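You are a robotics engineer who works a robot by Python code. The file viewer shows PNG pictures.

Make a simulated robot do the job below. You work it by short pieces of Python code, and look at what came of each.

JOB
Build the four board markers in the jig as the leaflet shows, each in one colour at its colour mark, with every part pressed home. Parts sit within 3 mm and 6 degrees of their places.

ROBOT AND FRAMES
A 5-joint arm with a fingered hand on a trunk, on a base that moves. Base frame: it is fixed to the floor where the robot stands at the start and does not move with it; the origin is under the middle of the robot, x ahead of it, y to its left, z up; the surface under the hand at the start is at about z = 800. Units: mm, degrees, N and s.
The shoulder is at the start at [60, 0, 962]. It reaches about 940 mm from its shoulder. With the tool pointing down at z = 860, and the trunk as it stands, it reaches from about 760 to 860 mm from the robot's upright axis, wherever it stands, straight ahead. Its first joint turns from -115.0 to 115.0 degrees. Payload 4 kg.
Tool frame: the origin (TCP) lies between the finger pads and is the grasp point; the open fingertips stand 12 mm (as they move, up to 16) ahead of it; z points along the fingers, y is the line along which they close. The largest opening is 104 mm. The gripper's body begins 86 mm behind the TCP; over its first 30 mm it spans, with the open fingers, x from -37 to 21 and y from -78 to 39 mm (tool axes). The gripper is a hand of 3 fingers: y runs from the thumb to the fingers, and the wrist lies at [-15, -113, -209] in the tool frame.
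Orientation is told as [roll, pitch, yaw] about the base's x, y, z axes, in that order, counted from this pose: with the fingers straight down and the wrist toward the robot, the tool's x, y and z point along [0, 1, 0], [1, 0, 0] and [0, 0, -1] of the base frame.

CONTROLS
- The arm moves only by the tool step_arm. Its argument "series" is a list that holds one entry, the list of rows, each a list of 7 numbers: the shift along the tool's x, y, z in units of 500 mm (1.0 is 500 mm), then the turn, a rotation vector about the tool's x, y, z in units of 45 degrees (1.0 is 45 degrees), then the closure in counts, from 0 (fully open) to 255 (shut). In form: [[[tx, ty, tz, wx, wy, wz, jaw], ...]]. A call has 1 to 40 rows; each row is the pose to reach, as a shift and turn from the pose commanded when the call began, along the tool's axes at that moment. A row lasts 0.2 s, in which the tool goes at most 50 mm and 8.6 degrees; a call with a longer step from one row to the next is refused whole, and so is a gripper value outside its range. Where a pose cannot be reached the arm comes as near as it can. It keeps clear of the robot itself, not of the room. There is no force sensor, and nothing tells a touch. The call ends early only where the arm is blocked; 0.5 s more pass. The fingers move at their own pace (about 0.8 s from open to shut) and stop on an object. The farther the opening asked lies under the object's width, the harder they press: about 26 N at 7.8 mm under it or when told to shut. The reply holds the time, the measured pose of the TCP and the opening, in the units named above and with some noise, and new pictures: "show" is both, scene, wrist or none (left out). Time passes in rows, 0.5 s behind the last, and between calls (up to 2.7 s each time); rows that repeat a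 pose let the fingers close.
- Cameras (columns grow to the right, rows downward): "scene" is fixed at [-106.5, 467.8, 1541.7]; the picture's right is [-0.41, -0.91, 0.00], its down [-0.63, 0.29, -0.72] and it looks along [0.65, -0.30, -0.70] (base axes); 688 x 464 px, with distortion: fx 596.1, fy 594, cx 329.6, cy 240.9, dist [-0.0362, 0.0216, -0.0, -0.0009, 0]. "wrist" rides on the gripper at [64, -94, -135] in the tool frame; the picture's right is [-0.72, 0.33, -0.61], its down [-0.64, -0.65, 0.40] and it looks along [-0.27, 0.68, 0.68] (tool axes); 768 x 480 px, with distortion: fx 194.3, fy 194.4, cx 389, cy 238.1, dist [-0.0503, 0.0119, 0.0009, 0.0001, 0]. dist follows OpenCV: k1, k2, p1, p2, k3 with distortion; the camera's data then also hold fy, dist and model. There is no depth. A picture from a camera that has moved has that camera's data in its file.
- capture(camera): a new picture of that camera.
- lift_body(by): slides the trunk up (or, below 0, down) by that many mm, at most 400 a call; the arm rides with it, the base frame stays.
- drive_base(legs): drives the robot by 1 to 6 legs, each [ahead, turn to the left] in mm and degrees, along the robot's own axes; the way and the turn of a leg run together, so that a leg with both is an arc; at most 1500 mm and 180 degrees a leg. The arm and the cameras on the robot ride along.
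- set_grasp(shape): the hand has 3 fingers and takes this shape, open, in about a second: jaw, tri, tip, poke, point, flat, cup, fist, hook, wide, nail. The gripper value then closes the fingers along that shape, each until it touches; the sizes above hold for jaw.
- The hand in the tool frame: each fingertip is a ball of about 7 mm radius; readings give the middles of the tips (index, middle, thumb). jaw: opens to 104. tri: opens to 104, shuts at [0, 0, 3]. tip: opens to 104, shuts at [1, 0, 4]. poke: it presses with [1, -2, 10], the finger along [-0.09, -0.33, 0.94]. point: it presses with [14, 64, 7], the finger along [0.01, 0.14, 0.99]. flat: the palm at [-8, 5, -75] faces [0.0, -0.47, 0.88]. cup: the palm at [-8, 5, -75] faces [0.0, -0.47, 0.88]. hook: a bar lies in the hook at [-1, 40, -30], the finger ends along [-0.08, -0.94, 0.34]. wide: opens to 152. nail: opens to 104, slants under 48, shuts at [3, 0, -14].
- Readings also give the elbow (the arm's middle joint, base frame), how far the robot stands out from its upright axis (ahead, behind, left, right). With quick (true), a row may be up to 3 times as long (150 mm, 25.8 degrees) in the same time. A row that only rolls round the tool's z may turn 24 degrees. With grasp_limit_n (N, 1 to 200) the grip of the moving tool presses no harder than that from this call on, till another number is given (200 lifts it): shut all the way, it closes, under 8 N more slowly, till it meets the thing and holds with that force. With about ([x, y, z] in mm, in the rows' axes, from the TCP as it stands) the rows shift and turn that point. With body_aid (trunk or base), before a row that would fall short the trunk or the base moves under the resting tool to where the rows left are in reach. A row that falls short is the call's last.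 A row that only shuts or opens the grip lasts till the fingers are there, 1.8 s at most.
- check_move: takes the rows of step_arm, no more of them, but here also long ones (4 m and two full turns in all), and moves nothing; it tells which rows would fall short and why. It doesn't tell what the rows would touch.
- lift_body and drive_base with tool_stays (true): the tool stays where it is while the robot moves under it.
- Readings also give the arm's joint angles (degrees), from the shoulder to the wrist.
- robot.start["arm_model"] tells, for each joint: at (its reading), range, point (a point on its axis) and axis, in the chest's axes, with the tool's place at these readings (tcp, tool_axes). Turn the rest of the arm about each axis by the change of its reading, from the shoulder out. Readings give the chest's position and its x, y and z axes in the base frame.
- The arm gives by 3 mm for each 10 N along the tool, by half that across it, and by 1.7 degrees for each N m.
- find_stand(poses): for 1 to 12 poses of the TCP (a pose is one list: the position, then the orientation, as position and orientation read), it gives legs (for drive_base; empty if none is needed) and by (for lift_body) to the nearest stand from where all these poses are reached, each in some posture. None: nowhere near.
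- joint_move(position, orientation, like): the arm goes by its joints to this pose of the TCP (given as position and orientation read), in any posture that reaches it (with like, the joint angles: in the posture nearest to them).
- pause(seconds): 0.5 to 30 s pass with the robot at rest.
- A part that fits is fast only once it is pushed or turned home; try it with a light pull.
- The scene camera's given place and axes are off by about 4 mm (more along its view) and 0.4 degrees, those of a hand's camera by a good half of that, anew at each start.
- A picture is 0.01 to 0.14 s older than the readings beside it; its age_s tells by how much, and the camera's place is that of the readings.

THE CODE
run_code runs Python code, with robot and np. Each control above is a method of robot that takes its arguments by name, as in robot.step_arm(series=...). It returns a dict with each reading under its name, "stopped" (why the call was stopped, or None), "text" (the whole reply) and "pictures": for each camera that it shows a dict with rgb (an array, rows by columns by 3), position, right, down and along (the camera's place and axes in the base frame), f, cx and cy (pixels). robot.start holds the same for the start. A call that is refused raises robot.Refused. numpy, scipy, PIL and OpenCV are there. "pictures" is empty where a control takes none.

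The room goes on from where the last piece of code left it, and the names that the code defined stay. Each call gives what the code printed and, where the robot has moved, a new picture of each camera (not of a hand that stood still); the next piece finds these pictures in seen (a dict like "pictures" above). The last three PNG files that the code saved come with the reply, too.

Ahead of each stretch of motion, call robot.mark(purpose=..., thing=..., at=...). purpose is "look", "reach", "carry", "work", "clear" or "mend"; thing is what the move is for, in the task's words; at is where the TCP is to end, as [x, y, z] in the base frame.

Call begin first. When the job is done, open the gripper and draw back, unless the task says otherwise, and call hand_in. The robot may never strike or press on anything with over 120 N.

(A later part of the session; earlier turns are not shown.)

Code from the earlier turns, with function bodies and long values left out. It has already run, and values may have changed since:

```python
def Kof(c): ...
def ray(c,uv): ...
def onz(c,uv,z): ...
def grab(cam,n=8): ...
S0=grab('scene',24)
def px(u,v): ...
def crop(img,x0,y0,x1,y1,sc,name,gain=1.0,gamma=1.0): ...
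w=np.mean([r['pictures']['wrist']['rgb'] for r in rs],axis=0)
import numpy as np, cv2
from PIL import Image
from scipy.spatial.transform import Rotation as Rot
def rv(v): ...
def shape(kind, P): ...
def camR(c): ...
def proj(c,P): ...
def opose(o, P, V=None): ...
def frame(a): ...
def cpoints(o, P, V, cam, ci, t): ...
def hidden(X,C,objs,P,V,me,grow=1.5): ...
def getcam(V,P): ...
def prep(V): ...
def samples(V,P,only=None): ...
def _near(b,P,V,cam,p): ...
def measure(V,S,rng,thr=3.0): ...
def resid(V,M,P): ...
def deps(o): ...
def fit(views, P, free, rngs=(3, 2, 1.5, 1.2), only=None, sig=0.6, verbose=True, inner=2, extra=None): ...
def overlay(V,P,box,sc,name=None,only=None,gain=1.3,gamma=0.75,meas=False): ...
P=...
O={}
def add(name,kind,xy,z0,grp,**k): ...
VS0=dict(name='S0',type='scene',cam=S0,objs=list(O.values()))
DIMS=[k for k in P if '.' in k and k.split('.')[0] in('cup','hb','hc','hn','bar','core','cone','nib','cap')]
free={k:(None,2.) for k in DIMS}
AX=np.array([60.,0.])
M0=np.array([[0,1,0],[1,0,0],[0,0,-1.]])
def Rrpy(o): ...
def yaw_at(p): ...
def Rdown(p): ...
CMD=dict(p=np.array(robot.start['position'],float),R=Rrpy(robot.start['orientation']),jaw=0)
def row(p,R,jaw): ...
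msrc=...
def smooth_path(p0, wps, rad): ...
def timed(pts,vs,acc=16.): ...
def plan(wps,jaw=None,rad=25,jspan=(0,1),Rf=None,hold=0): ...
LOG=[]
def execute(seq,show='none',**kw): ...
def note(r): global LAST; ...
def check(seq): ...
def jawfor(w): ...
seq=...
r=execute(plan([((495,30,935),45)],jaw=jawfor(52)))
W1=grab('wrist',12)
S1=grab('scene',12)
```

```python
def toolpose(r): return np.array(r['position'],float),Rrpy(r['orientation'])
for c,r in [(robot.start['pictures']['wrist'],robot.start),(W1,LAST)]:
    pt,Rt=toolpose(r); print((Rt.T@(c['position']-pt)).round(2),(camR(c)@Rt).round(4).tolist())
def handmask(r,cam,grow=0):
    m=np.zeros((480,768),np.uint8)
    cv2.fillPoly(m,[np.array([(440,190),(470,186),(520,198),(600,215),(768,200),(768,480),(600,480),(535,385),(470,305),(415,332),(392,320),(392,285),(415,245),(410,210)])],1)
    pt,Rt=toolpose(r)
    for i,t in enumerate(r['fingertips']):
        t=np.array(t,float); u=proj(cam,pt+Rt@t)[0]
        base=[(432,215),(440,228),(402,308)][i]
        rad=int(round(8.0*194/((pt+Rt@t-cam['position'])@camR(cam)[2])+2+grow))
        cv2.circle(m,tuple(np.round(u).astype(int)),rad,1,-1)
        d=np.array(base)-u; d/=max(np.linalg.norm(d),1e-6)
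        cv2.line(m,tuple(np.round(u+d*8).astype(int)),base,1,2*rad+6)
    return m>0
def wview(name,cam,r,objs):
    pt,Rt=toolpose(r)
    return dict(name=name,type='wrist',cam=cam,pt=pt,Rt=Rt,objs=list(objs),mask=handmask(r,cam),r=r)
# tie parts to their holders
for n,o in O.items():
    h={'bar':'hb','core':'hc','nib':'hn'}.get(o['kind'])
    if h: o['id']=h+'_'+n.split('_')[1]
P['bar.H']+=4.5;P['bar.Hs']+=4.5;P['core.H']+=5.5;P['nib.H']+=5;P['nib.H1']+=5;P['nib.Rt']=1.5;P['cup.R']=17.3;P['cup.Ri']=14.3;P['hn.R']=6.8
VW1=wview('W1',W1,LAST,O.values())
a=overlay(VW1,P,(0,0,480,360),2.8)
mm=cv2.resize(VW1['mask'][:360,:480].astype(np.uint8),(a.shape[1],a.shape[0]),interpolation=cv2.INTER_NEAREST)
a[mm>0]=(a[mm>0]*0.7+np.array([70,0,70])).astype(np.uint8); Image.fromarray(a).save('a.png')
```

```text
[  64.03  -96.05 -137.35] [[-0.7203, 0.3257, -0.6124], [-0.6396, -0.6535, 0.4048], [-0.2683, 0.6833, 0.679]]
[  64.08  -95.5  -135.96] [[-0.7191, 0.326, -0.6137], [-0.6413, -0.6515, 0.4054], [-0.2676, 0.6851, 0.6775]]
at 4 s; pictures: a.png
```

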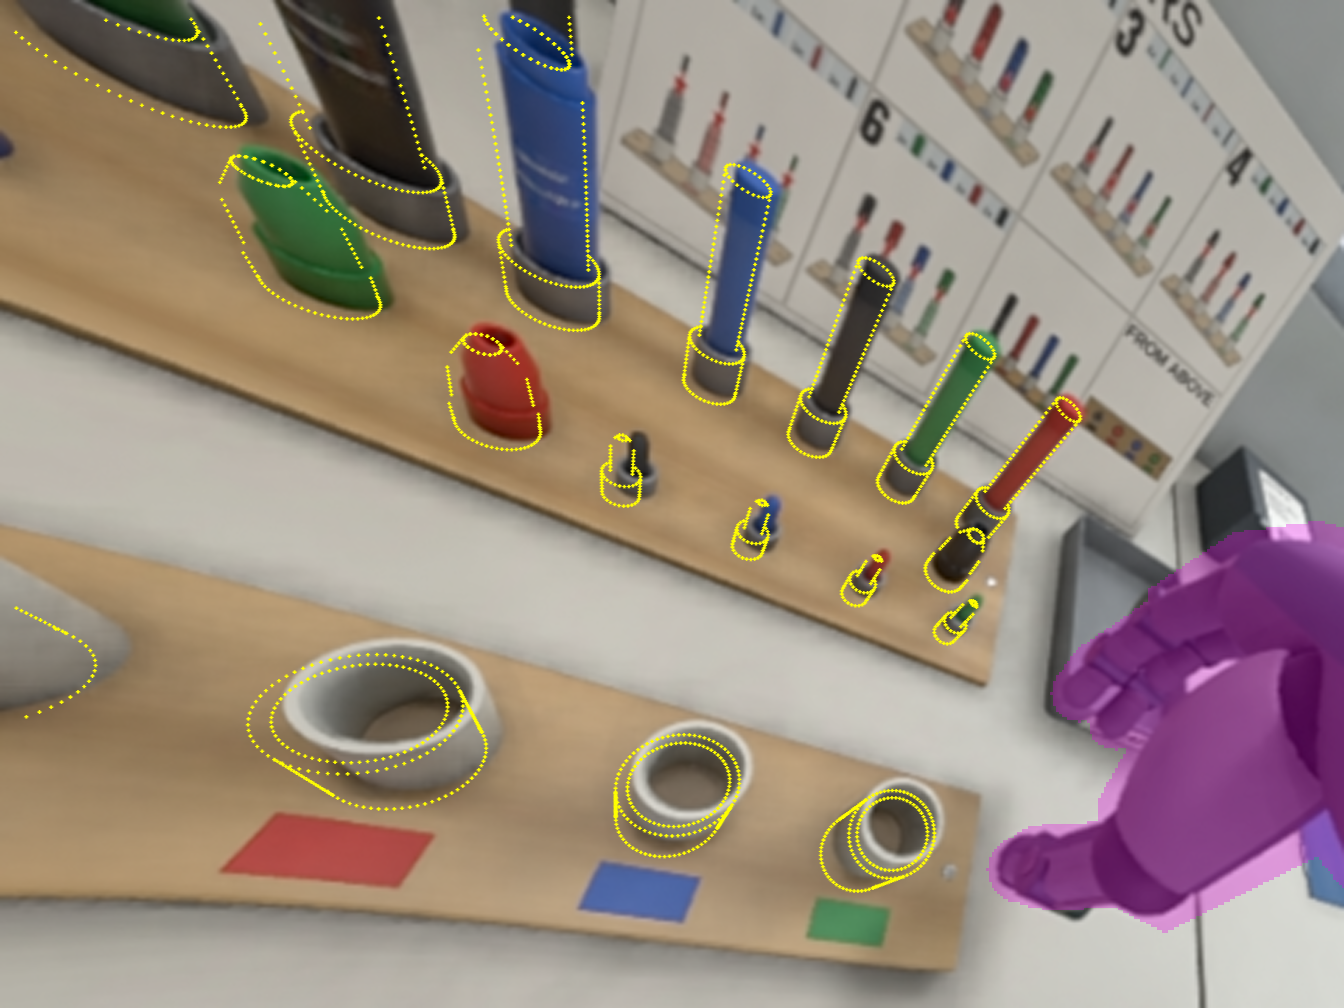

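```python
import time
from scipy.optimize import least_squares
C6=('tx','ty','tz','rx','ry','rz')
def wpx(u,v,sc=2.8,x0=0,y0=0): return np.array([x0+(u+.5)/sc-.5,y0+(v+.5)/sc-.5])
cor=[('cup_r',P['cup.H'],(386,698)),('cup_b',P['cup.H'],(691,771)),('cup_g',P['cup.H'],(902,824)),('cone_r',P['cone.H'],(494,336)),('cone_g',P['cone.H'],(278,164)),('core_b',P['core.H'],(757,179)),('core_r',P['core.H'],(1070,407)),('bar_b',P['bar.H'],(540,41)),('cone_k',P['cone.H'],(980,531))]
IDS=sorted(set(o['id'] for o in O.values()))
X=np.array([opose(O[n],P)[0]+[0,0,h] for n,h,_ in cor]); U=np.array([wpx(*u) for _,_,u in cor])
us=proj(S0,X)
def f(x):
    Q=dict(P); 
    for k,s in enumerate(C6): Q['scene.'+s]=x[k]
    cs=getcam(VS0,Q); Xn=X+x[6:].reshape(-1,3)
    dz=x[6:].reshape(-1,3)[:,2]
    return np.r_[(proj(cs,Xn)-us).ravel()/0.3,(proj(W1,Xn)-U).ravel()/0.6,x[:3]/4,x[3:6]/0.4,(dz-dz.mean())/1.0,dz.mean()/5]
sol=least_squares(f,np.zeros(6+X.size)); print(sol.x[:6].round(2)); print(sol.x[6:].reshape(-1,3).round(1))
dz=sol.x[6:].reshape(-1,3)[:,2].mean()
old={i:proj(S0,[P[i+'.x'],P[i+'.y'],830]) for i in IDS}
for k,s in enumerate(C6): P['scene.'+s]=sol.x[k]
for z in('zt','zb','zj'): P[z]+=dz
cs=getcam(VS0,P)
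for i in IDS: P[i+'.x'],P[i+'.y']=onz(cs,old[i],830+dz)[0][:2]
def basefree():
    free={k:(None,1.) for k in DIMS}
    for i in IDS: free[i+'.x']=(None,10); free[i+'.y']=(None,10)
    for z in('zt','zb','zj'): free[z]=(None,3)
    for s in C6:
        free['scene.'+s]=(0,4 if s[0]=='t' else 0.4); free['wrist.'+s]=(0,2 if s[0]=='t' else 0.25)
    free['scene.tz']=(0,8)
    return free
for n,o in O.items():
    if o['kind']=='cone': pass
t=time.time()
sd=fit([VS0,VW1],P,basefree(),rngs=(2.5,2,1.5,1.2,1.2)); print(time.time()-t)
def rep(keys,sd=None): print(' '.join('%s=%.2f'%(k,P[k])+('(%.2f)'%sd[k] if sd and k in sd else '') for k in keys))
rep(DIMS+['zt','zb','zj']); rep([k+'.'+s for k in('scene','wrist') for s in C6],sd)
overlay(VW1,P,(60,0,400,200),4,'a.png');overlay(VW1,P,(90,200,370,345),5,'b.png')
```

```text
[-2.22 -2.56 -0.49  0.04 -0.02  0.02]
[[ 4.6  0.7  0.2]
 [ 4.7  0.5  0.2]
 [ 5.1 -0.4 -0.1]
 [ 4.9  1.2  0.7]
 [ 4.6  1.5  1. ]
 [ 5.7  0.8  0.2]
 [ 5.8  0.2  0. ]
 [ 5.   1.2  0.4]
 [ 5.4  0.3  0.2]]
[('S0', 2695, 0.17), ('W1', 1973, 0.2)]
13.656005382537842
cup.R=16.51 cup.H=40.42 cup.Ri=14.83 hb.R=17.31 hb.H=24.13 hc.R=12.26 hc.H=28.63 hn.R=6.85 hn.H=14.81 bar.R=12.80 bar.Hs=98.50 bar.Rn=9.86 bar.H=106.25 bar.Ri=9.86 core.R=8.16 core.H=113.50 cone.R=12.86 cone.H1=12.08 cone.R2=12.05 cone.R3=10.46 cone.H2=31.36 cone.Rt=4.85 cone.H=42.47 cone.Ri=4.83 nib.R=3.93 nib.H1=32.42 nib.Rt=0.05 nib.H=36.68 cap.R=13.90 cap.H1=45.00 cap.Rt=12.58 cap.H=51.85 zt=798.85 zb=805.53 zj=808.95
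scene.tx=-4.53(2.28) scene.ty=-2.76(1.69) scene.tz=-0.65(3.54) scene.rx=0.03(0.07) scene.ry=0.13(0.13) scene.rz=-0.37(0.13) wrist.tx=0.05(1.43) wrist.ty=0.37(1.38) wrist.tz=-0.46(1.44) wrist.rx=-0.15(0.12) wrist.ry=-0.05(0.08) wrist.rz=-0.27(0.12)
at 4 s; pictures: a.png, b.png
```

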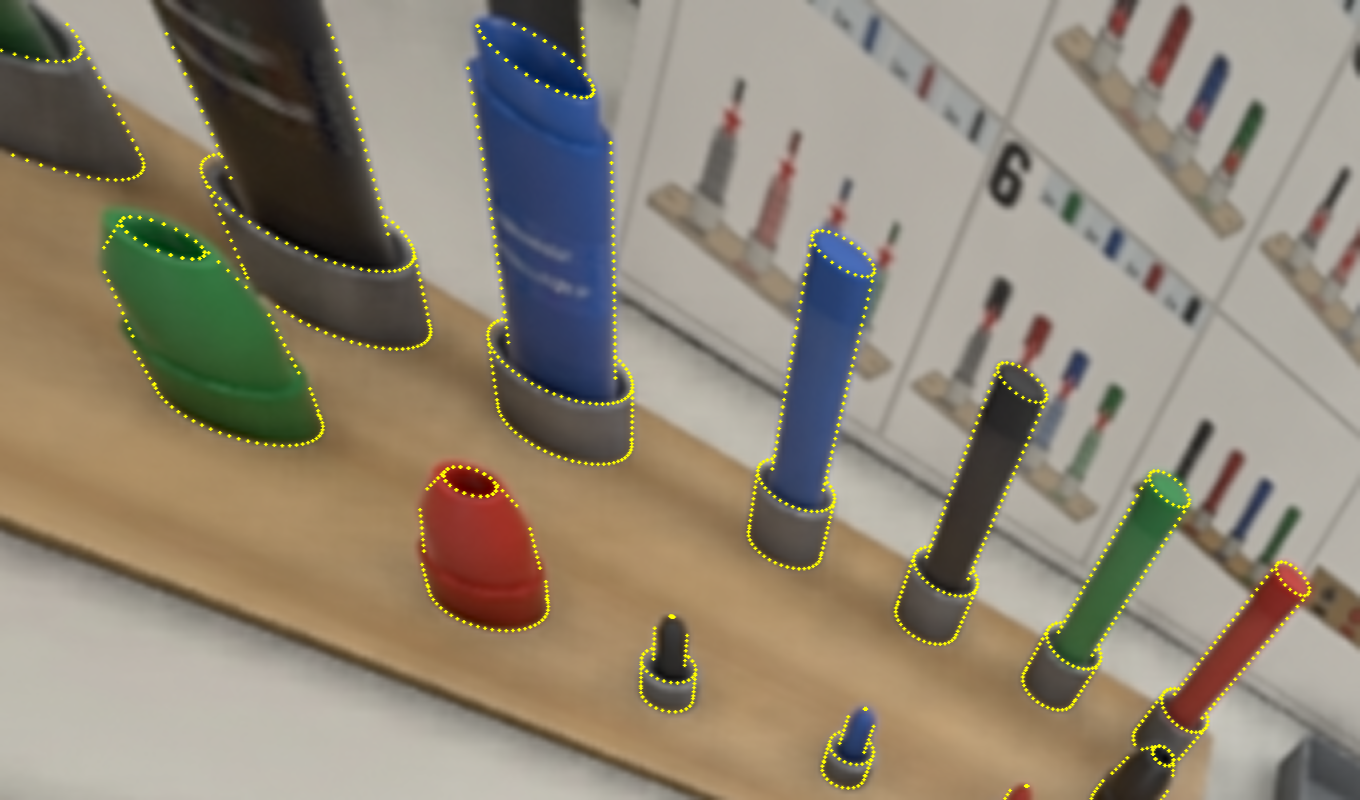

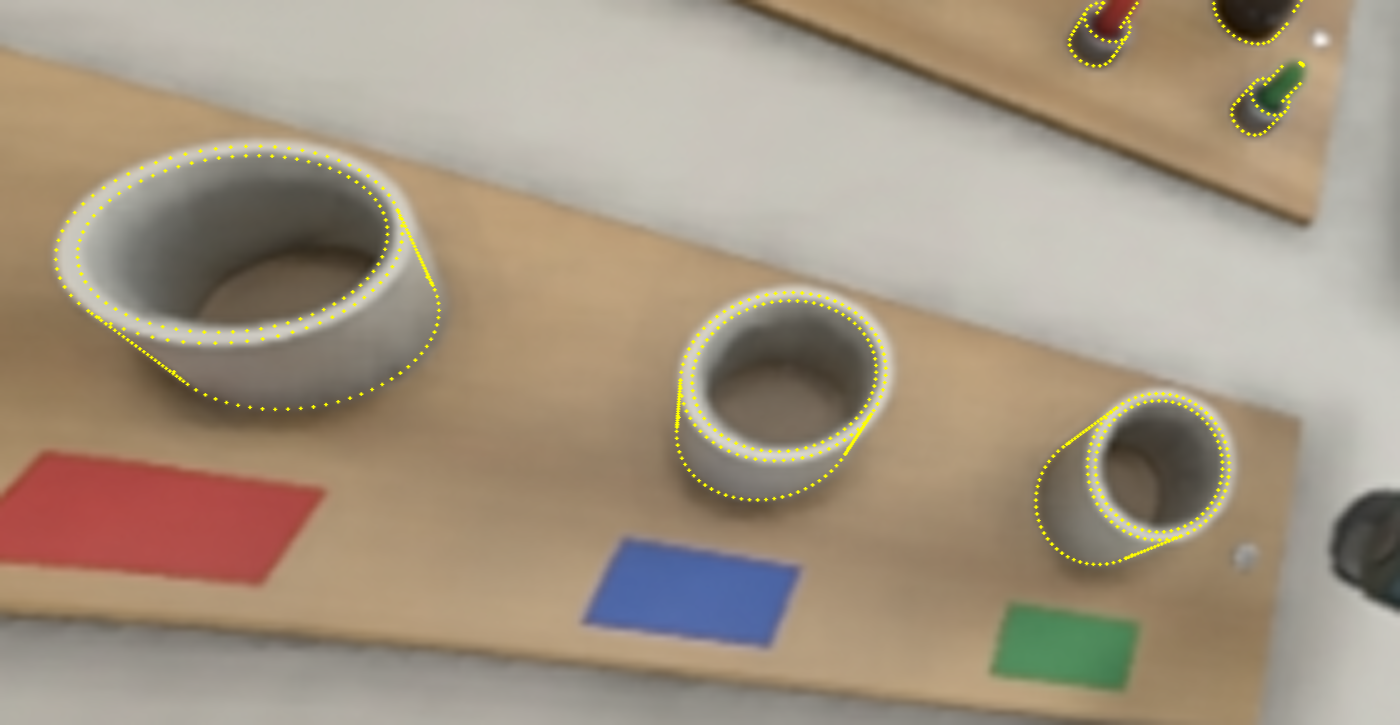

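```python
def resync():
    CMD['p'],CMD['R']=toolpose(LAST)
resync()
def xy(n): i=O[n]['id']; return np.array([P[i+'.x'],P[i+'.y']])
t=xy('bar_b'); print(t)
r=execute(plan([((550,250,945),45),((t[0],t[1],945),35,12),((t[0],t[1],928),15)],rad=70))
W2=grab('wrist',12); S2=grab('scene',12)
pt,Rt=toolpose(r); print((Rt.T@(W2['position']-pt)).round(2),(camR(W2)@Rt).round(4).tolist())
VW2=wview('W2',W2,LAST,O.values())
overlay(VW2,P,(130,60,480,400),3.8,'a.png')
```

```text
[604.84188057 340.06364941]
t 6.3 pos [601.6, 338.5, 928.5] err [-3.2 -1.6  0.5] rot [-0.1  0.1  0.1] w 51.3 tips [[8.3, 32.6, 3.8], [-9.4, 32.7, 3.0], [-0.2, -34.1, 2.7]] chest 962.3 stop None
[  65.68  -93.82 -136.04] [[-0.7216, 0.3248, -0.6114], [-0.6383, -0.6542, 0.4057], [-0.2682, 0.683, 0.6794]]
at 6 s; pictures: scene, wrist, a.png
```

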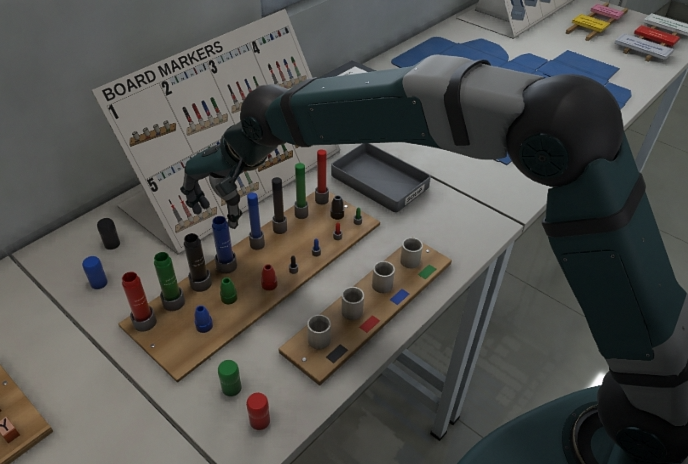

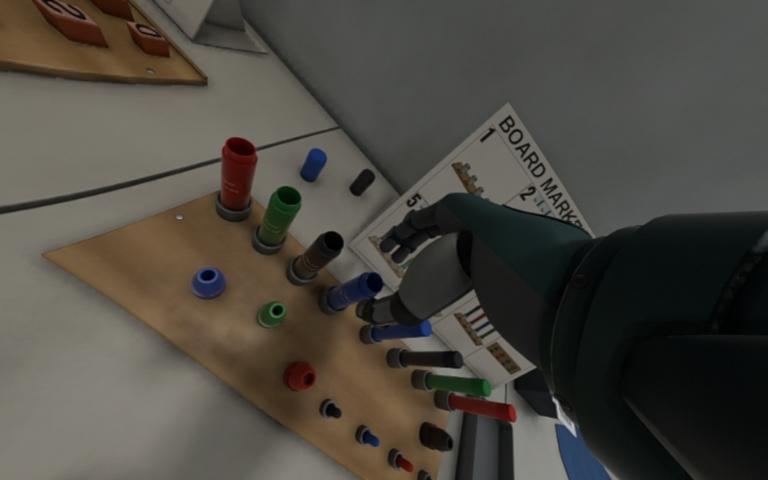

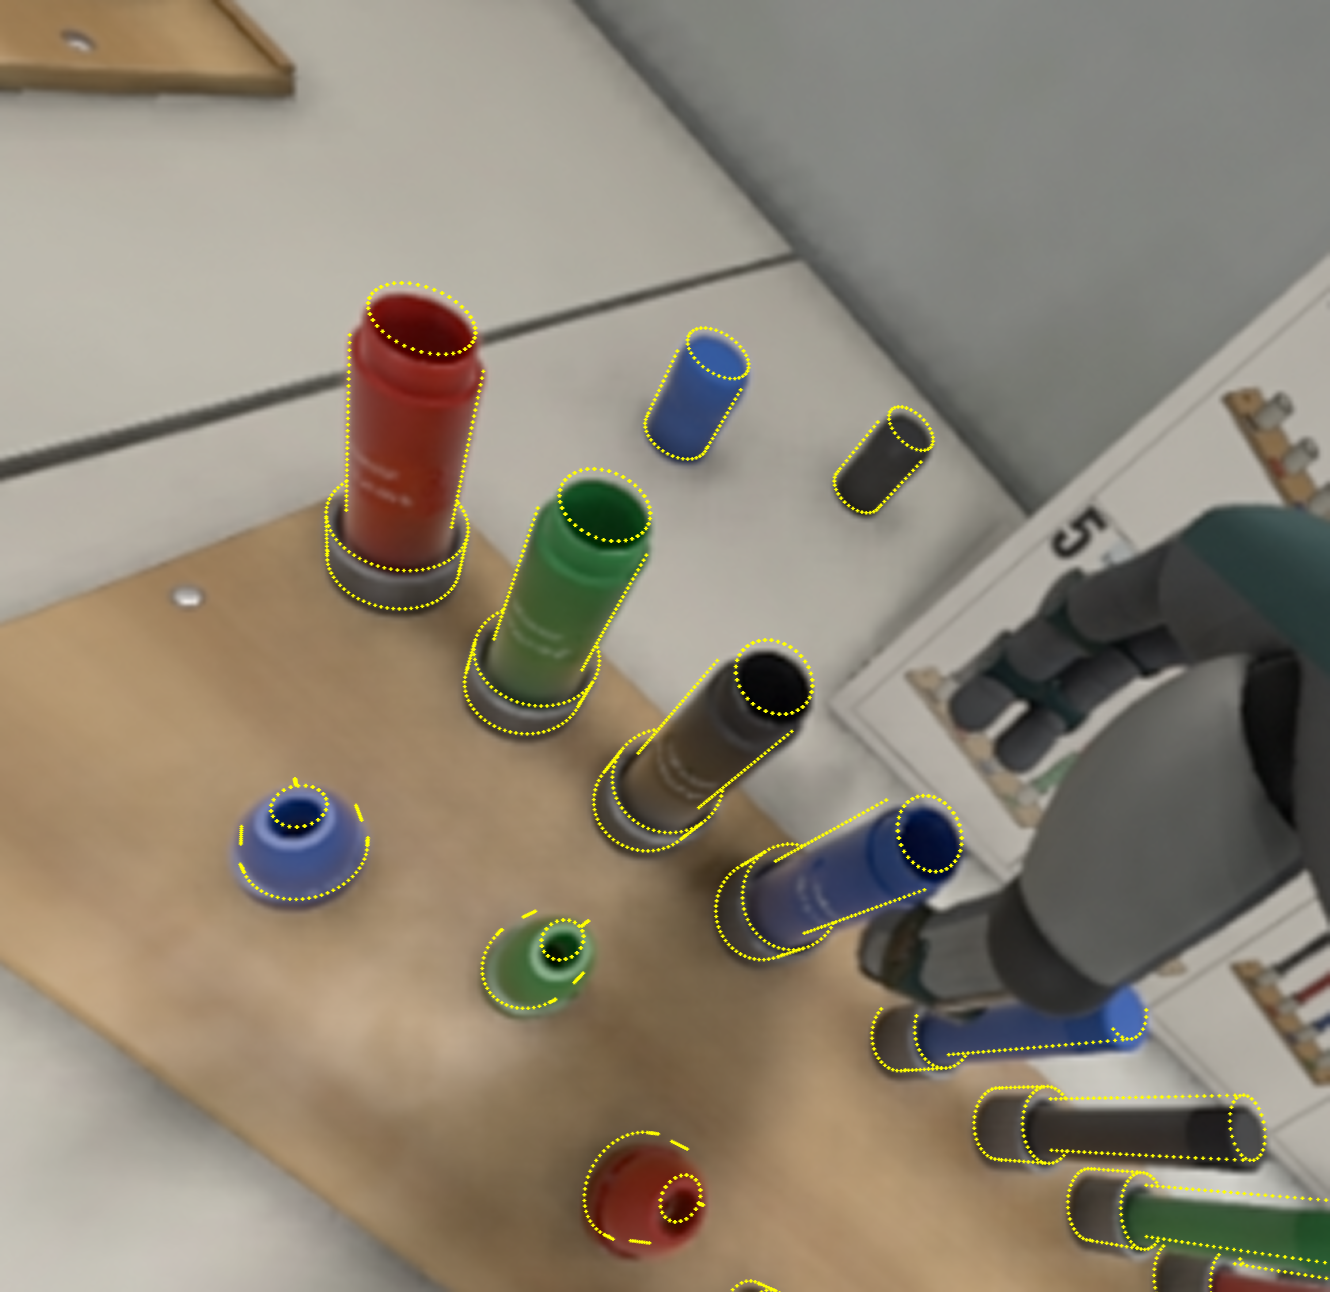

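```python
src=open('vis.py').read()
# polarity for rims / holes, and outer top circles only where they are outline
src=src.replace("""            if ok.any(): out.append(dict(o=o,ci=ci,t=t[ok],uv=uv[ok],n=np.c_[-tg[ok,1],tg[ok,0]]))""",
"""            nn=np.c_[-tg[:,1],tg[:,0]]; pol=0
            if ci[0]=='c':
                cz=proj(cam,p+a*cc[ci[1]][1])[0]; nn=nn*np.sign(((uv-cz)*nn).sum(1))[:,None]
                pol=POL.get((o['kind'],ci[1]),0)
                if (o['kind'],ci[1]) in BACK:
                    rr=X-(p+a*cc[ci[1]][1]); rr/=np.maximum(np.linalg.norm(rr,axis=1,keepdims=True),1e-9); dd=cam['position']-X; dd/=np.linalg.norm(dd,axis=1,keepdims=True)
                    ok&=((rr+a*BACK[(o['kind'],ci[1])])*dd).sum(1)<0
            else:
                r1,z1,r2,z2=si[ci[1]]
                d=cam['position']-p; dz=d@a; D=np.linalg.norm(d-dz*a)
                if abs((r1+(r2-r1)/(z2-z1)*(dz-z1))/D)>0.9: continue
            if ok.any(): out.append(dict(o=o,ci=ci,t=t[ok],uv=uv[ok],n=nn[ok],pol=pol))""")
src=src.replace("""            G=G+(w*np.gradient(v,0.125,axis=1))**2
        G=np.sqrt(G)""","""            gv=np.gradient(v,0.125,axis=1)
            if w==1: gy=gv
            G=G+(w*gv)**2
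        G=np.sqrt(G)
        if m['pol']: G=np.maximum(gy*m['pol'],0)""")
src=src.replace("def shape(kind,P):","POL={('cup',1):-1,('cup',2):1,('bar',2):1,('cone',2):1}\nBACK={('bar',1):0.,('cone',1):0.45,('nib',1):0.6,('cap',1):0.3}\ndef shape(kind,P):")
open('vis.py','w').write(src); exec(src)
P.update({'cup.R':17.2,'cone.Rt':7.3,'cone.Ri':4.8,'bar.Rn':10.8,'bar.Ri':9.6,'nib.Rt':2.,'nib.H':36.})
def viewfree(free,V,st=1.0,sr=0.1):
    for s in C6: free[V['name']+'.'+s]=(0,st if s[0]=='t' else sr)
    return free
fr=viewfree({},VW2,3,0.3); fit([VW2],P,fr,rngs=(4,3,2)); rep(fr)
fr=basefree(); viewfree(fr,VW1); viewfree(fr,VW2)
sd=fit([VS0,VW1,VW2],P,fr,rngs=(2,1.5,1.2,1.2))
rep(DIMS+['zt','zb','zj']); 
for k in('scene','wrist','W1','W2'): rep([k+'.'+s for s in C6],sd)
overlay(VW2,P,(180,120,480,400),4.4,'a.png');overlay(VW1,P,(90,200,370,345),5,'b.png')
for c,L in [(W1,LOG[1]),(W2,LOG[2])]:
    print((L['cR'].T@(c['position']-L['cp'])).round(2))
print(LAST['text'])
```

```text
[('W2', 2088, 0.32)]
W2.tx=1.12 W2.ty=2.44 W2.tz=0.67 W2.rx=0.03 W2.ry=-0.04 W2.rz=0.14
[('S0', 2489, 0.13), ('W1', 1989, 0.13), ('W2', 1978, 0.17)]
cup.R=17.16 cup.H=40.17 cup.Ri=14.77 hb.R=17.25 hb.H=24.19 hc.R=12.39 hc.H=28.73 hn.R=7.56 hn.H=15.42 bar.R=12.78 bar.Hs=98.50 bar.Rn=9.80 bar.H=105.88 bar.Ri=9.72 core.R=8.15 core.H=113.15 cone.R=12.85 cone.H1=12.13 cone.R2=12.53 cone.R3=10.31 cone.H2=31.98 cone.Rt=5.48 cone.H=42.31 cone.Ri=4.79 nib.R=3.82 nib.H1=31.98 nib.Rt=1.14 nib.H=34.82 cap.R=13.79 cap.H1=45.00 cap.Rt=12.71 cap.H=51.34 zt=798.25 zb=805.44 zj=809.36
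scene.tx=-3.31(1.93) scene.ty=-4.20(1.58) scene.tz=2.22(2.89) scene.rx=-0.05(0.06) scene.ry=0.11(0.12) scene.rz=-0.41(0.12)
wrist.tx=-0.02(1.39) wrist.ty=0.32(1.34) wrist.tz=0.55(1.34) wrist.rx=-0.06(0.12) wrist.ry=-0.03(0.09) wrist.rz=-0.27(0.12)
W1.tx=-0.65(0.82) W1.ty=-0.61(0.83) W1.tz=-0.30(0.70) W1.rx=0.00(0.07) W1.ry=0.07(0.07) W1.rz=-0.04(0.07)
W2.tx=0.36(0.80) W2.ty=0.80(0.83) W2.tz=0.17(0.70) W2.rx=-0.00(0.07) W2.ry=-0.06(0.07) W2.rz=0.07(0.07)
[  64.78  -94.02 -135.6 ]
[  65.88  -97.25 -136.7 ]
time_s: 6.3
position: [601.6, 338.5, 928.5]
orientation: [0.0, 0.1, 30.7]
width: 51.3
shape: tri
fingertips: [[8.3, 32.6, 3.8], [-9.4, 32.7, 3.0], [-0.2, -34.1, 2.7]]
joint angles: [-30.8, 26.8, 0.0, 87.1, 0.0, 29.2, 0.2]
elbow: [218.8, 95.1, 1246.7]
joints allow a turn about the tool's z of: [0.0, 0.0]
trunk travel left (down, up): [-475.0, 515.0]
robot x, y, heading: [0.2, -2.6, 0.1]
stands out: [668.0, 286.0, 385.0, 326.0]
chest position: [0.9, -0.3, 962.3]
chest axes: [[1.0, 0.0, -0.0001], [0.0, 1.0, -0.0002], [0.0001, 0.0002, 1.0]]
at 6 s; pictures: a.png, b.png
```

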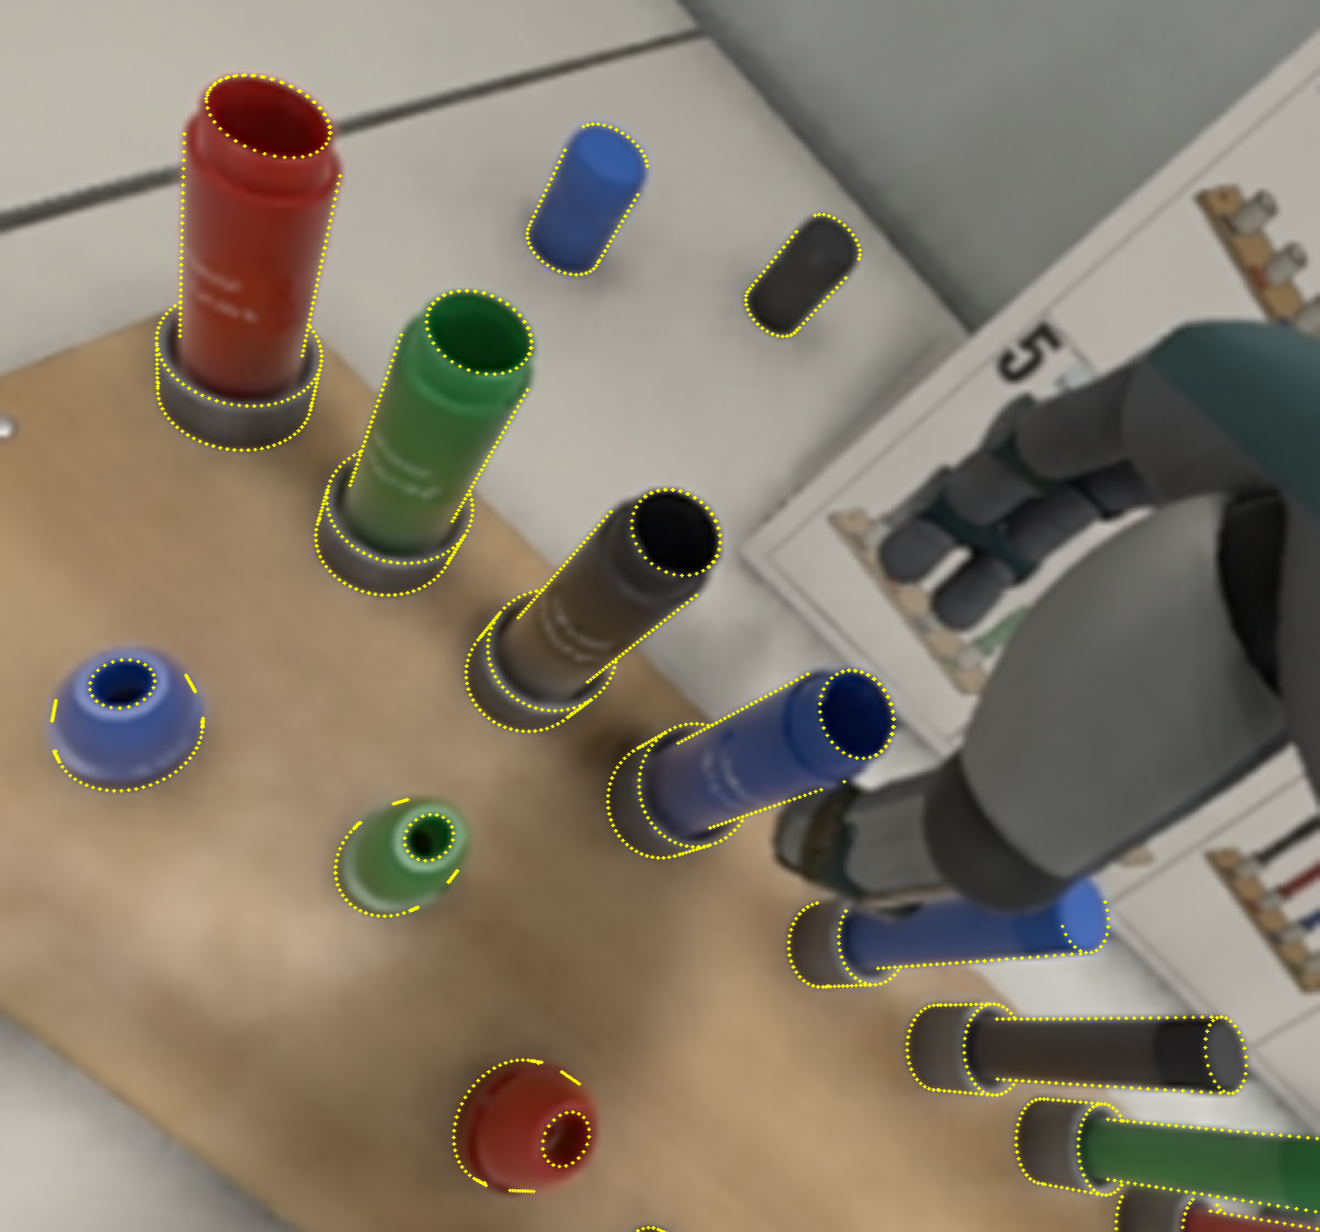

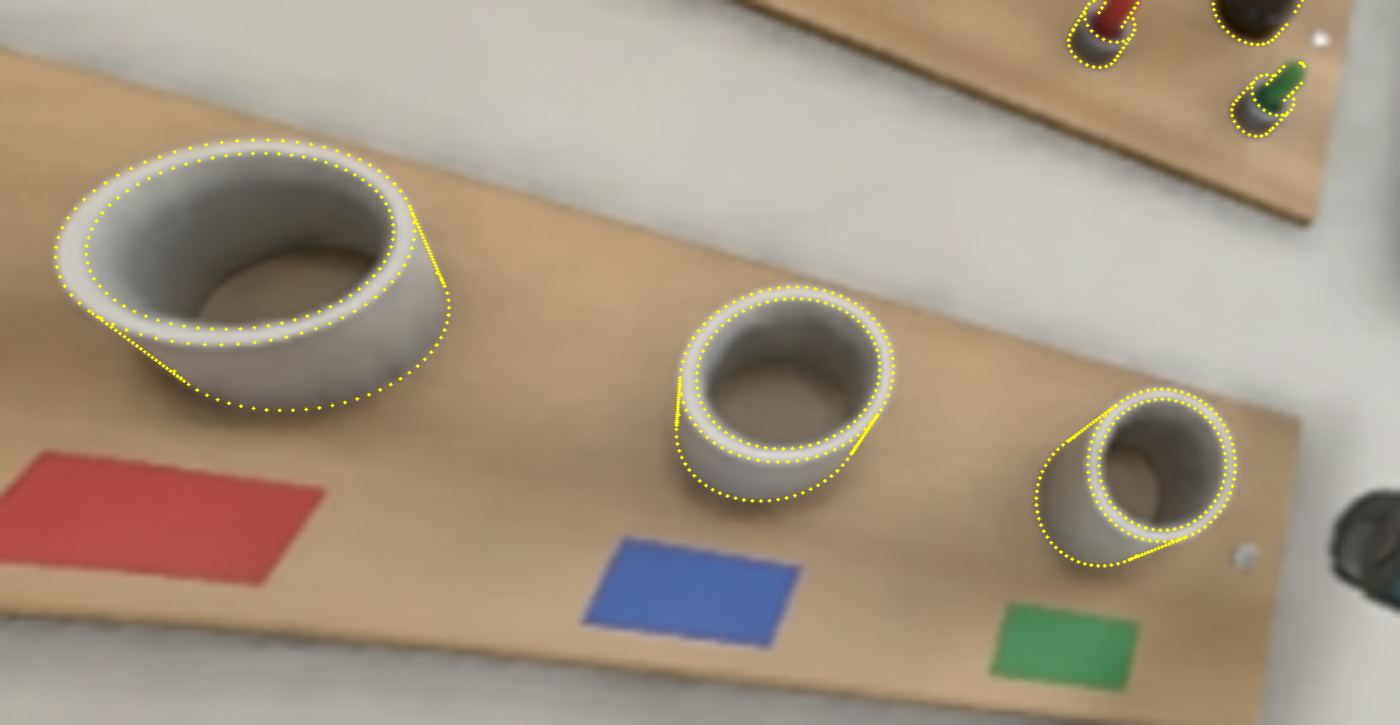

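```python
W0=dict(robot.start['pictures']['wrist']); W0['rgb']=w
obs=[(W0,robot.start),(W1,LOG[1]['r']),(W2,LOG[2]['r'])]
MT=np.mean([toolpose(r)[1].T@(c['position']-toolpose(r)[0]) for c,r in obs],0)
MR=Rot.from_matrix([camR(c)@toolpose(r)[1] for c,r in obs]).mean().as_matrix()
print(MT,MR)
def toolcam(P=None,mt=None):
    c=dict(position=MT if mt is None else mt,R=MR,f=W1['f'],fy=W1['fy'],cx=W1['cx'],cy=W1['cy'],dist=W1['dist'])
    if P is not None: c=getcam(dict(cam=c,name='none',type='wrist'),P)
    return c
def tipsimg(img,r,cam,box=(345,225,425,335),sc=10):
    x0,y0,x1,y1=box
    a=np.clip(np.asarray(img,float)[y0:y1,x0:x1]*1.5/255,0,1)**0.7*255
    a=np.ascontiguousarray(np.clip(cv2.resize(a.astype(np.float32),None,fx=sc,fy=sc,interpolation=cv2.INTER_CUBIC),0,255).astype(np.uint8))
    for t in r['fingertips']:
        t=np.array(t,float); d=t-cam['position']; d/=np.linalg.norm(d); u,v=frame(d); th=np.linspace(0,2*np.pi,30)
        for q in proj(cam,np.r_[t+7*(np.cos(th)[:,None]*u+np.sin(th)[:,None]*v),[t]]):
            cv2.circle(a,(int((q[0]-x0+.5)*sc),int((q[1]-y0+.5)*sc)),2,(255,255,0),-1)
    return a
Image.fromarray(np.hstack([tipsimg(W1['rgb'],LOG[1]['r'],toolcam(P)),tipsimg(W2['rgb'],LOG[2]['r'],toolcam(P))])).save('a.png')
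Image.fromarray(tipsimg(W0['rgb'],robot.start,toolcam(P),(330,210,430,365),7)).save('b.png')
cs=getcam(VS0,P); ims=[]
for S,V,box in[(S1,VW1,(395,160,460,225)),(S2,VW2,(180,170,245,235))]:
    getcam(V,P); rr=dict(fingertips=[V['_pt']+V['_Rt']@np.array(t) for t in V['r']['fingertips']])
    ims.append(tipsimg(S['rgb'],rr,cs,box,11))
Image.fromarray(np.hstack(ims)).save('c.png')
```

```text
[  64.59596984  -95.12615626 -136.44606905] [[-0.72035747  0.32547941 -0.61249348]
 [-0.63970961 -0.65305064  0.40533502]
 [-0.26806106  0.68380407  0.67864222]]
at 6 s; pictures: a.png, b.png, c.png
```

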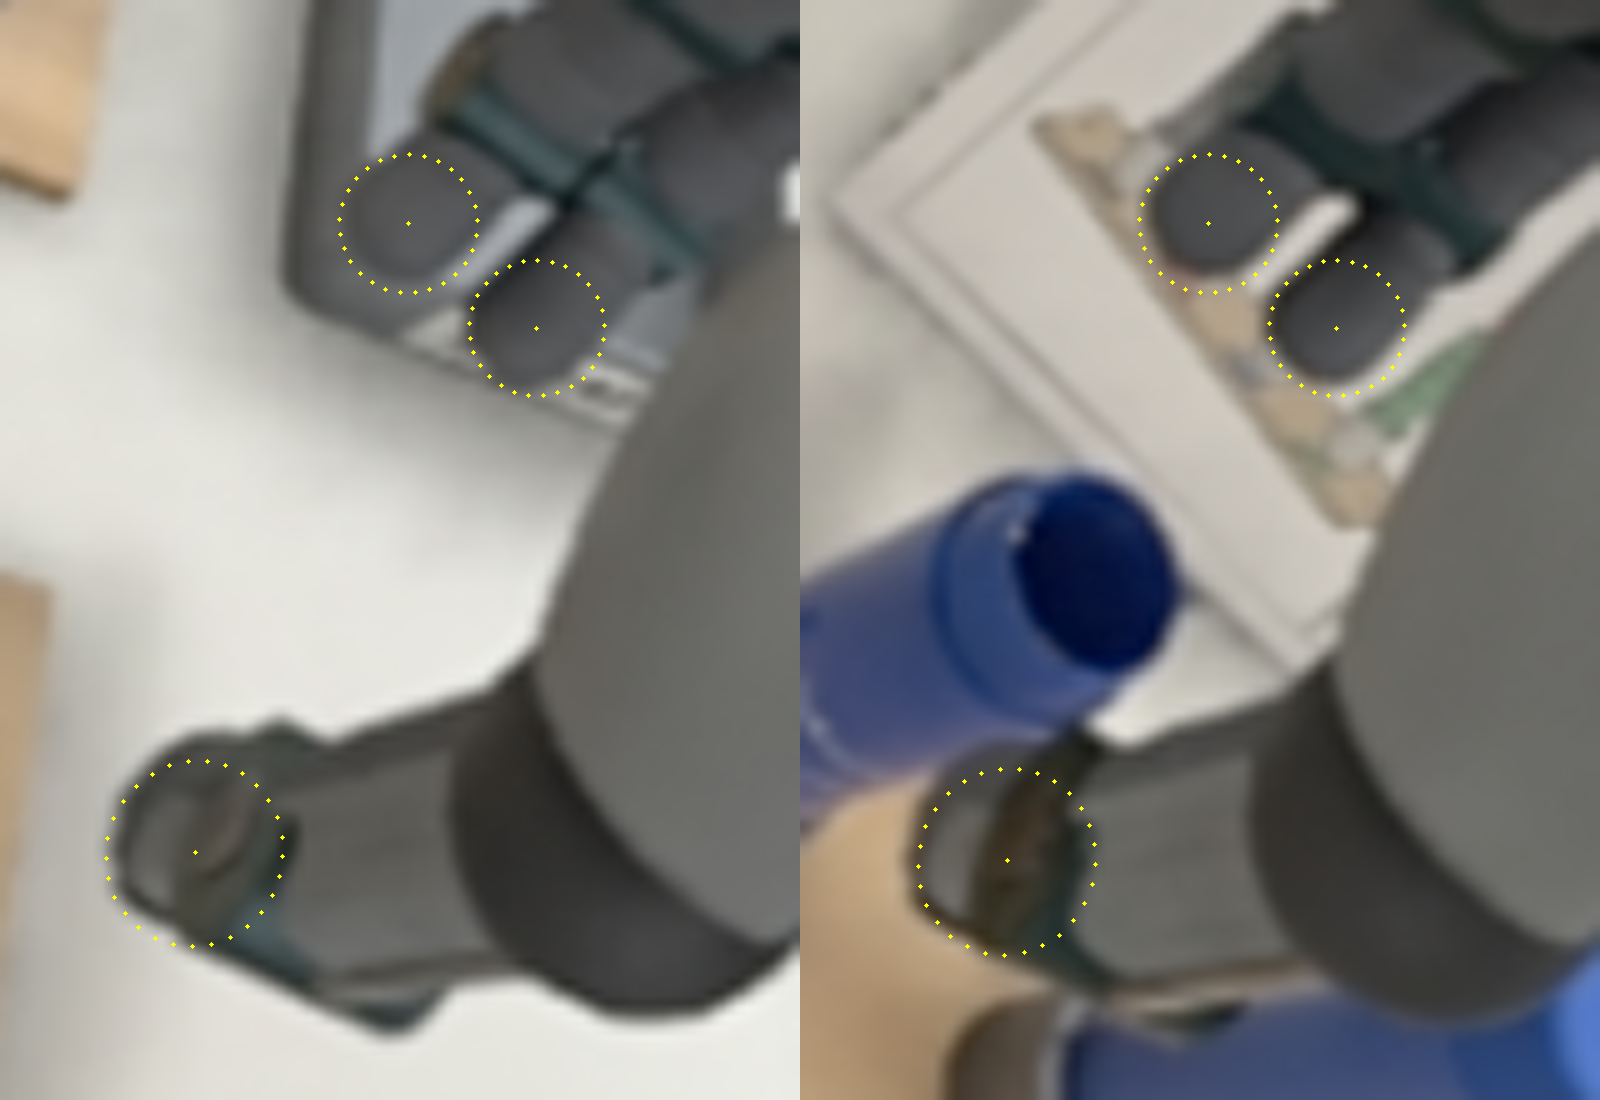

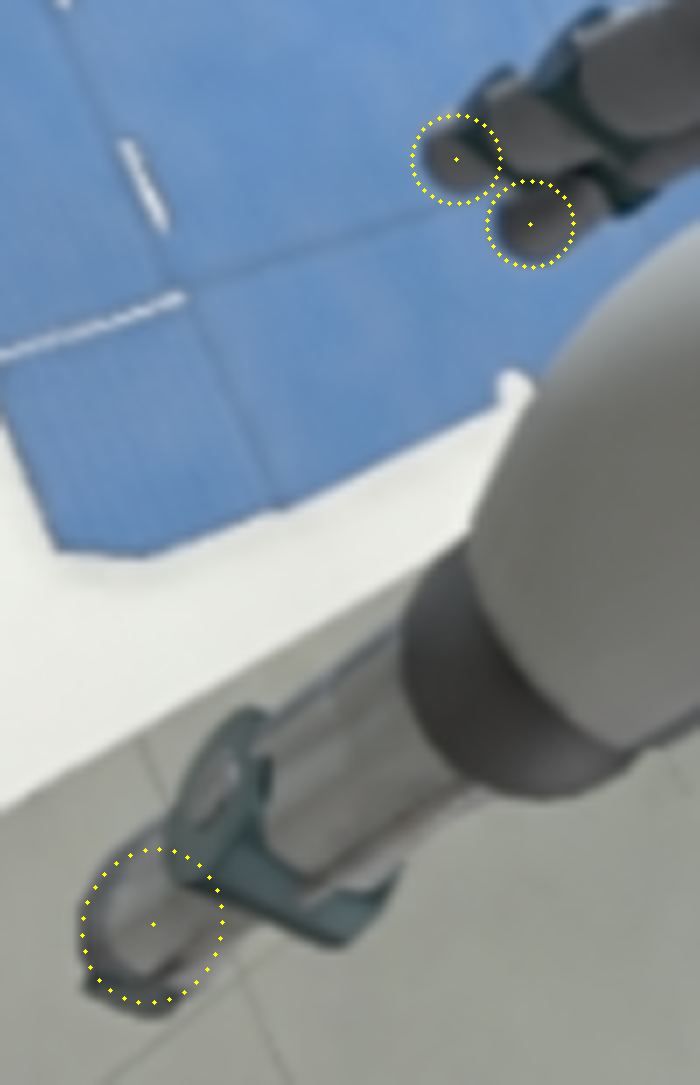

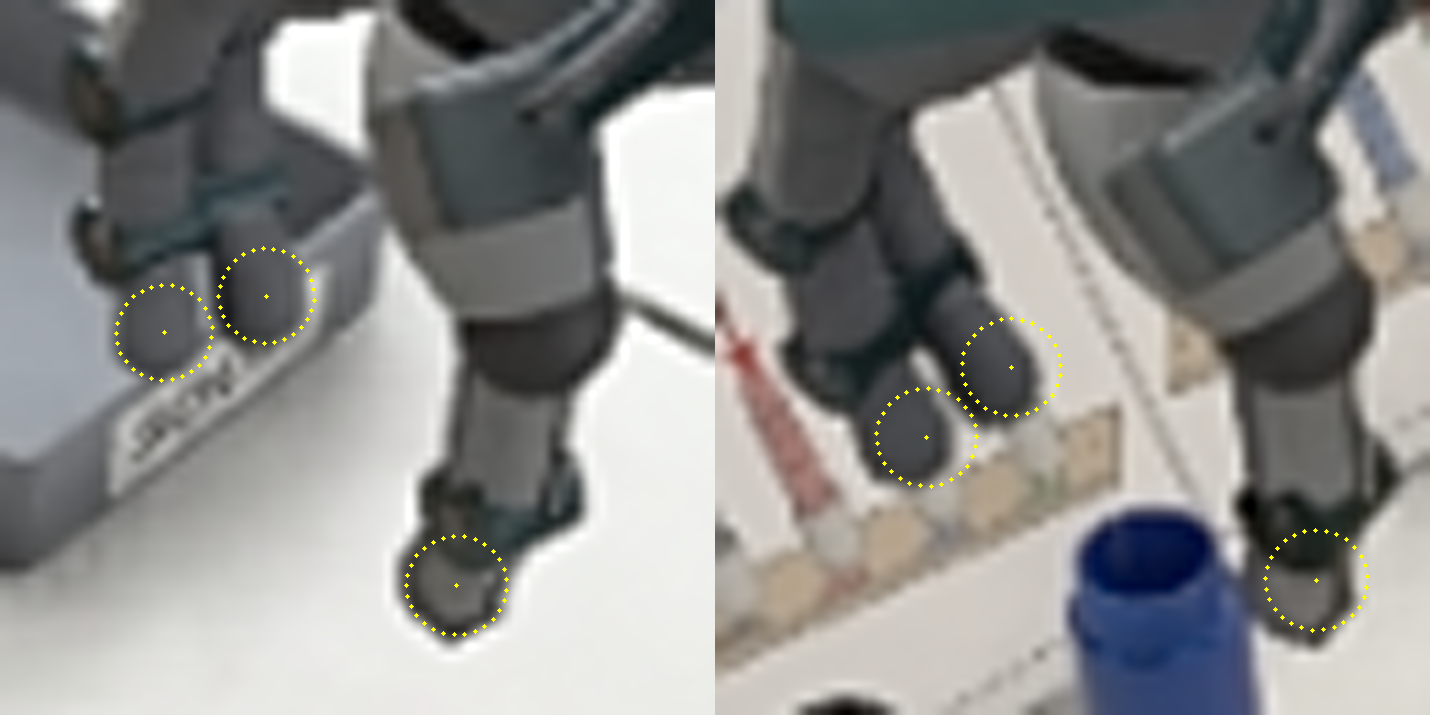

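```python
def wview(name,cam,r,objs,grow=0):
    Rt=camR(cam).T@MR; pt=np.asarray(cam['position'])-Rt@MT
    m=np.zeros((480,768),np.uint8)
    cv2.fillPoly(m,[np.array([(440,190),(470,186),(520,198),(600,215),(768,200),(768,480),(600,480),(535,385),(470,305),(420,333),(392,324),(392,285),(415,245),(410,210)])],1)
    tc=toolcam()
    for i,t in enumerate(r['fingertips']):
        t=np.array(t,float); u=proj(tc,t)[0]
        if i<2: ch=[t,t+[0,9,-16],t+[0,12,-36]]; rr=[6.5,8.5,9]
        else: ch=[t,t+[0,-17,-18],np.array([0,-48,-50.])]; rr=[7.5,9.5,10]
        for k in range(2):
            for f in np.linspace(0,1,8):
                q=ch[k]*(1-f)+ch[k+1]*f; rad=(rr[k]*(1-f)+rr[k+1]*f)*194/((q-MT)@MR[2])+2+grow
                cv2.circle(m,tuple(np.round(proj(tc,q)[0]).astype(int)),int(round(rad)),1,-1)
    return dict(name=name,type='wrist',cam=cam,pt=pt,Rt=Rt,objs=list(objs),mask=m>0,r=r,cp=CMD['p'].copy(),cR=CMD['R'].copy())
VW1=wview('W1',W1,LOG[1]['r'],O.values()); VW1['cp'],VW1['cR']=toolpose(LOG[1]['r'])
VW2=wview('W2',W2,LOG[2]['r'],O.values())
def basefree():
    free={k:(None,0.5) for k in DIMS}
    for i in IDS: free[i+'.x']=(None,10); free[i+'.y']=(None,10)
    for z in('zt','zb','zj'): free[z]=(None,3)
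    for s in C6:
        free['scene.'+s]=(0,4 if s[0]=='t' else 0.4); free['wrist.'+s]=(0,0.8 if s[0]=='t' else 0.25)
    free['scene.tz']=(0,8); free['wrist.tz']=(0,2)
    return free
fr=basefree(); viewfree(fr,VW1,0.7); viewfree(fr,VW2,0.7)
sd=fit([VS0,VW1,VW2],P,fr,rngs=(1.5,1.2))
for k in('scene','wrist','W1','W2'): rep([k+'.'+s for s in C6],sd)
def offs(V):
    getcam(V,P); d=V['cp']-V['_pt']; e=np.degrees(Rot.from_matrix(V['_Rt']@V['cR'].T).as_rotvec())
    print(V['name'],'true',V['_pt'].round(2),'cmd-true',d.round(2),'rot true-cmd',e.round(2),'reading-true',(np.array(V['r']['position'])-V['_pt']).round(1)); return d
offs(VW1); D=offs(VW2)
def graspat(n,z,yc=0.7,xc=-0.3):
    p=np.r_[xy(n),z]; R=Rdown(p); return p-R@np.array([xc,yc,0])
g=graspat('bar_b',P['zb']+80); print(g)
seq=plan([(np.r_[g[:2],918]+D,15),(g+D,15)],rad=5,jaw=jawfor(42),jspan=(0.4,1))
seq+=[(seq[-1][0],seq[-1][1],255)]
r=execute(seq)
W3=grab('wrist',8); VW3=wview('W3',W3,LAST,O.values())
overlay(VW3,P,(290,220,440,350),8,'a.png')
```

```text
[('S0', 2486, 0.13), ('W1', 1989, 0.14), ('W2', 1904, 0.17)]
scene.tx=-3.13(1.66) scene.ty=-4.38(1.27) scene.tz=3.79(1.97) scene.rx=-0.04(0.06) scene.ry=0.09(0.11) scene.rz=-0.42(0.10)
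wrist.tx=0.10(0.72) wrist.ty=0.24(0.72) wrist.tz=0.99(1.26) wrist.rx=-0.05(0.11) wrist.ry=-0.03(0.09) wrist.rz=-0.28(0.11)
W1.tx=-0.47(0.60) W1.ty=-0.45(0.60) W1.tz=-0.28(0.50) W1.rx=0.01(0.07) W1.ry=0.07(0.07) W1.rz=-0.04(0.07)
W2.tx=0.29(0.59) W2.ty=0.43(0.59) W2.tz=0.17(0.50) W2.rx=-0.00(0.07) W2.ry=-0.06(0.07) W2.rz=0.07(0.07)
W1 true [495.94  29.74 934.11] cmd-true [0.56 0.96 0.59] rot true-cmd [-0.05 -0.    0.06] reading-true [0.6 1.  0.6]
W2 true [602.29 340.47 928.12] cmd-true [ 2.55 -0.41 -0.12] rot true-cmd [-0.01  0.09  0.06] reading-true [-0.7 -2.   0.4]
[603.97371378 338.37032432 885.66504389]
t 8.7 pos [601.5, 337.0, 886.6] err [-5.  -1.   1.1] rot [0.  0.  0.1] w 18.4 tips [[9.4, 16.1, 4.0], [-9.0, 15.0, 2.2], [0.7, -16.2, 2.9]] chest 962.3 stop None
at 9 s; pictures: scene, wrist, a.png
```

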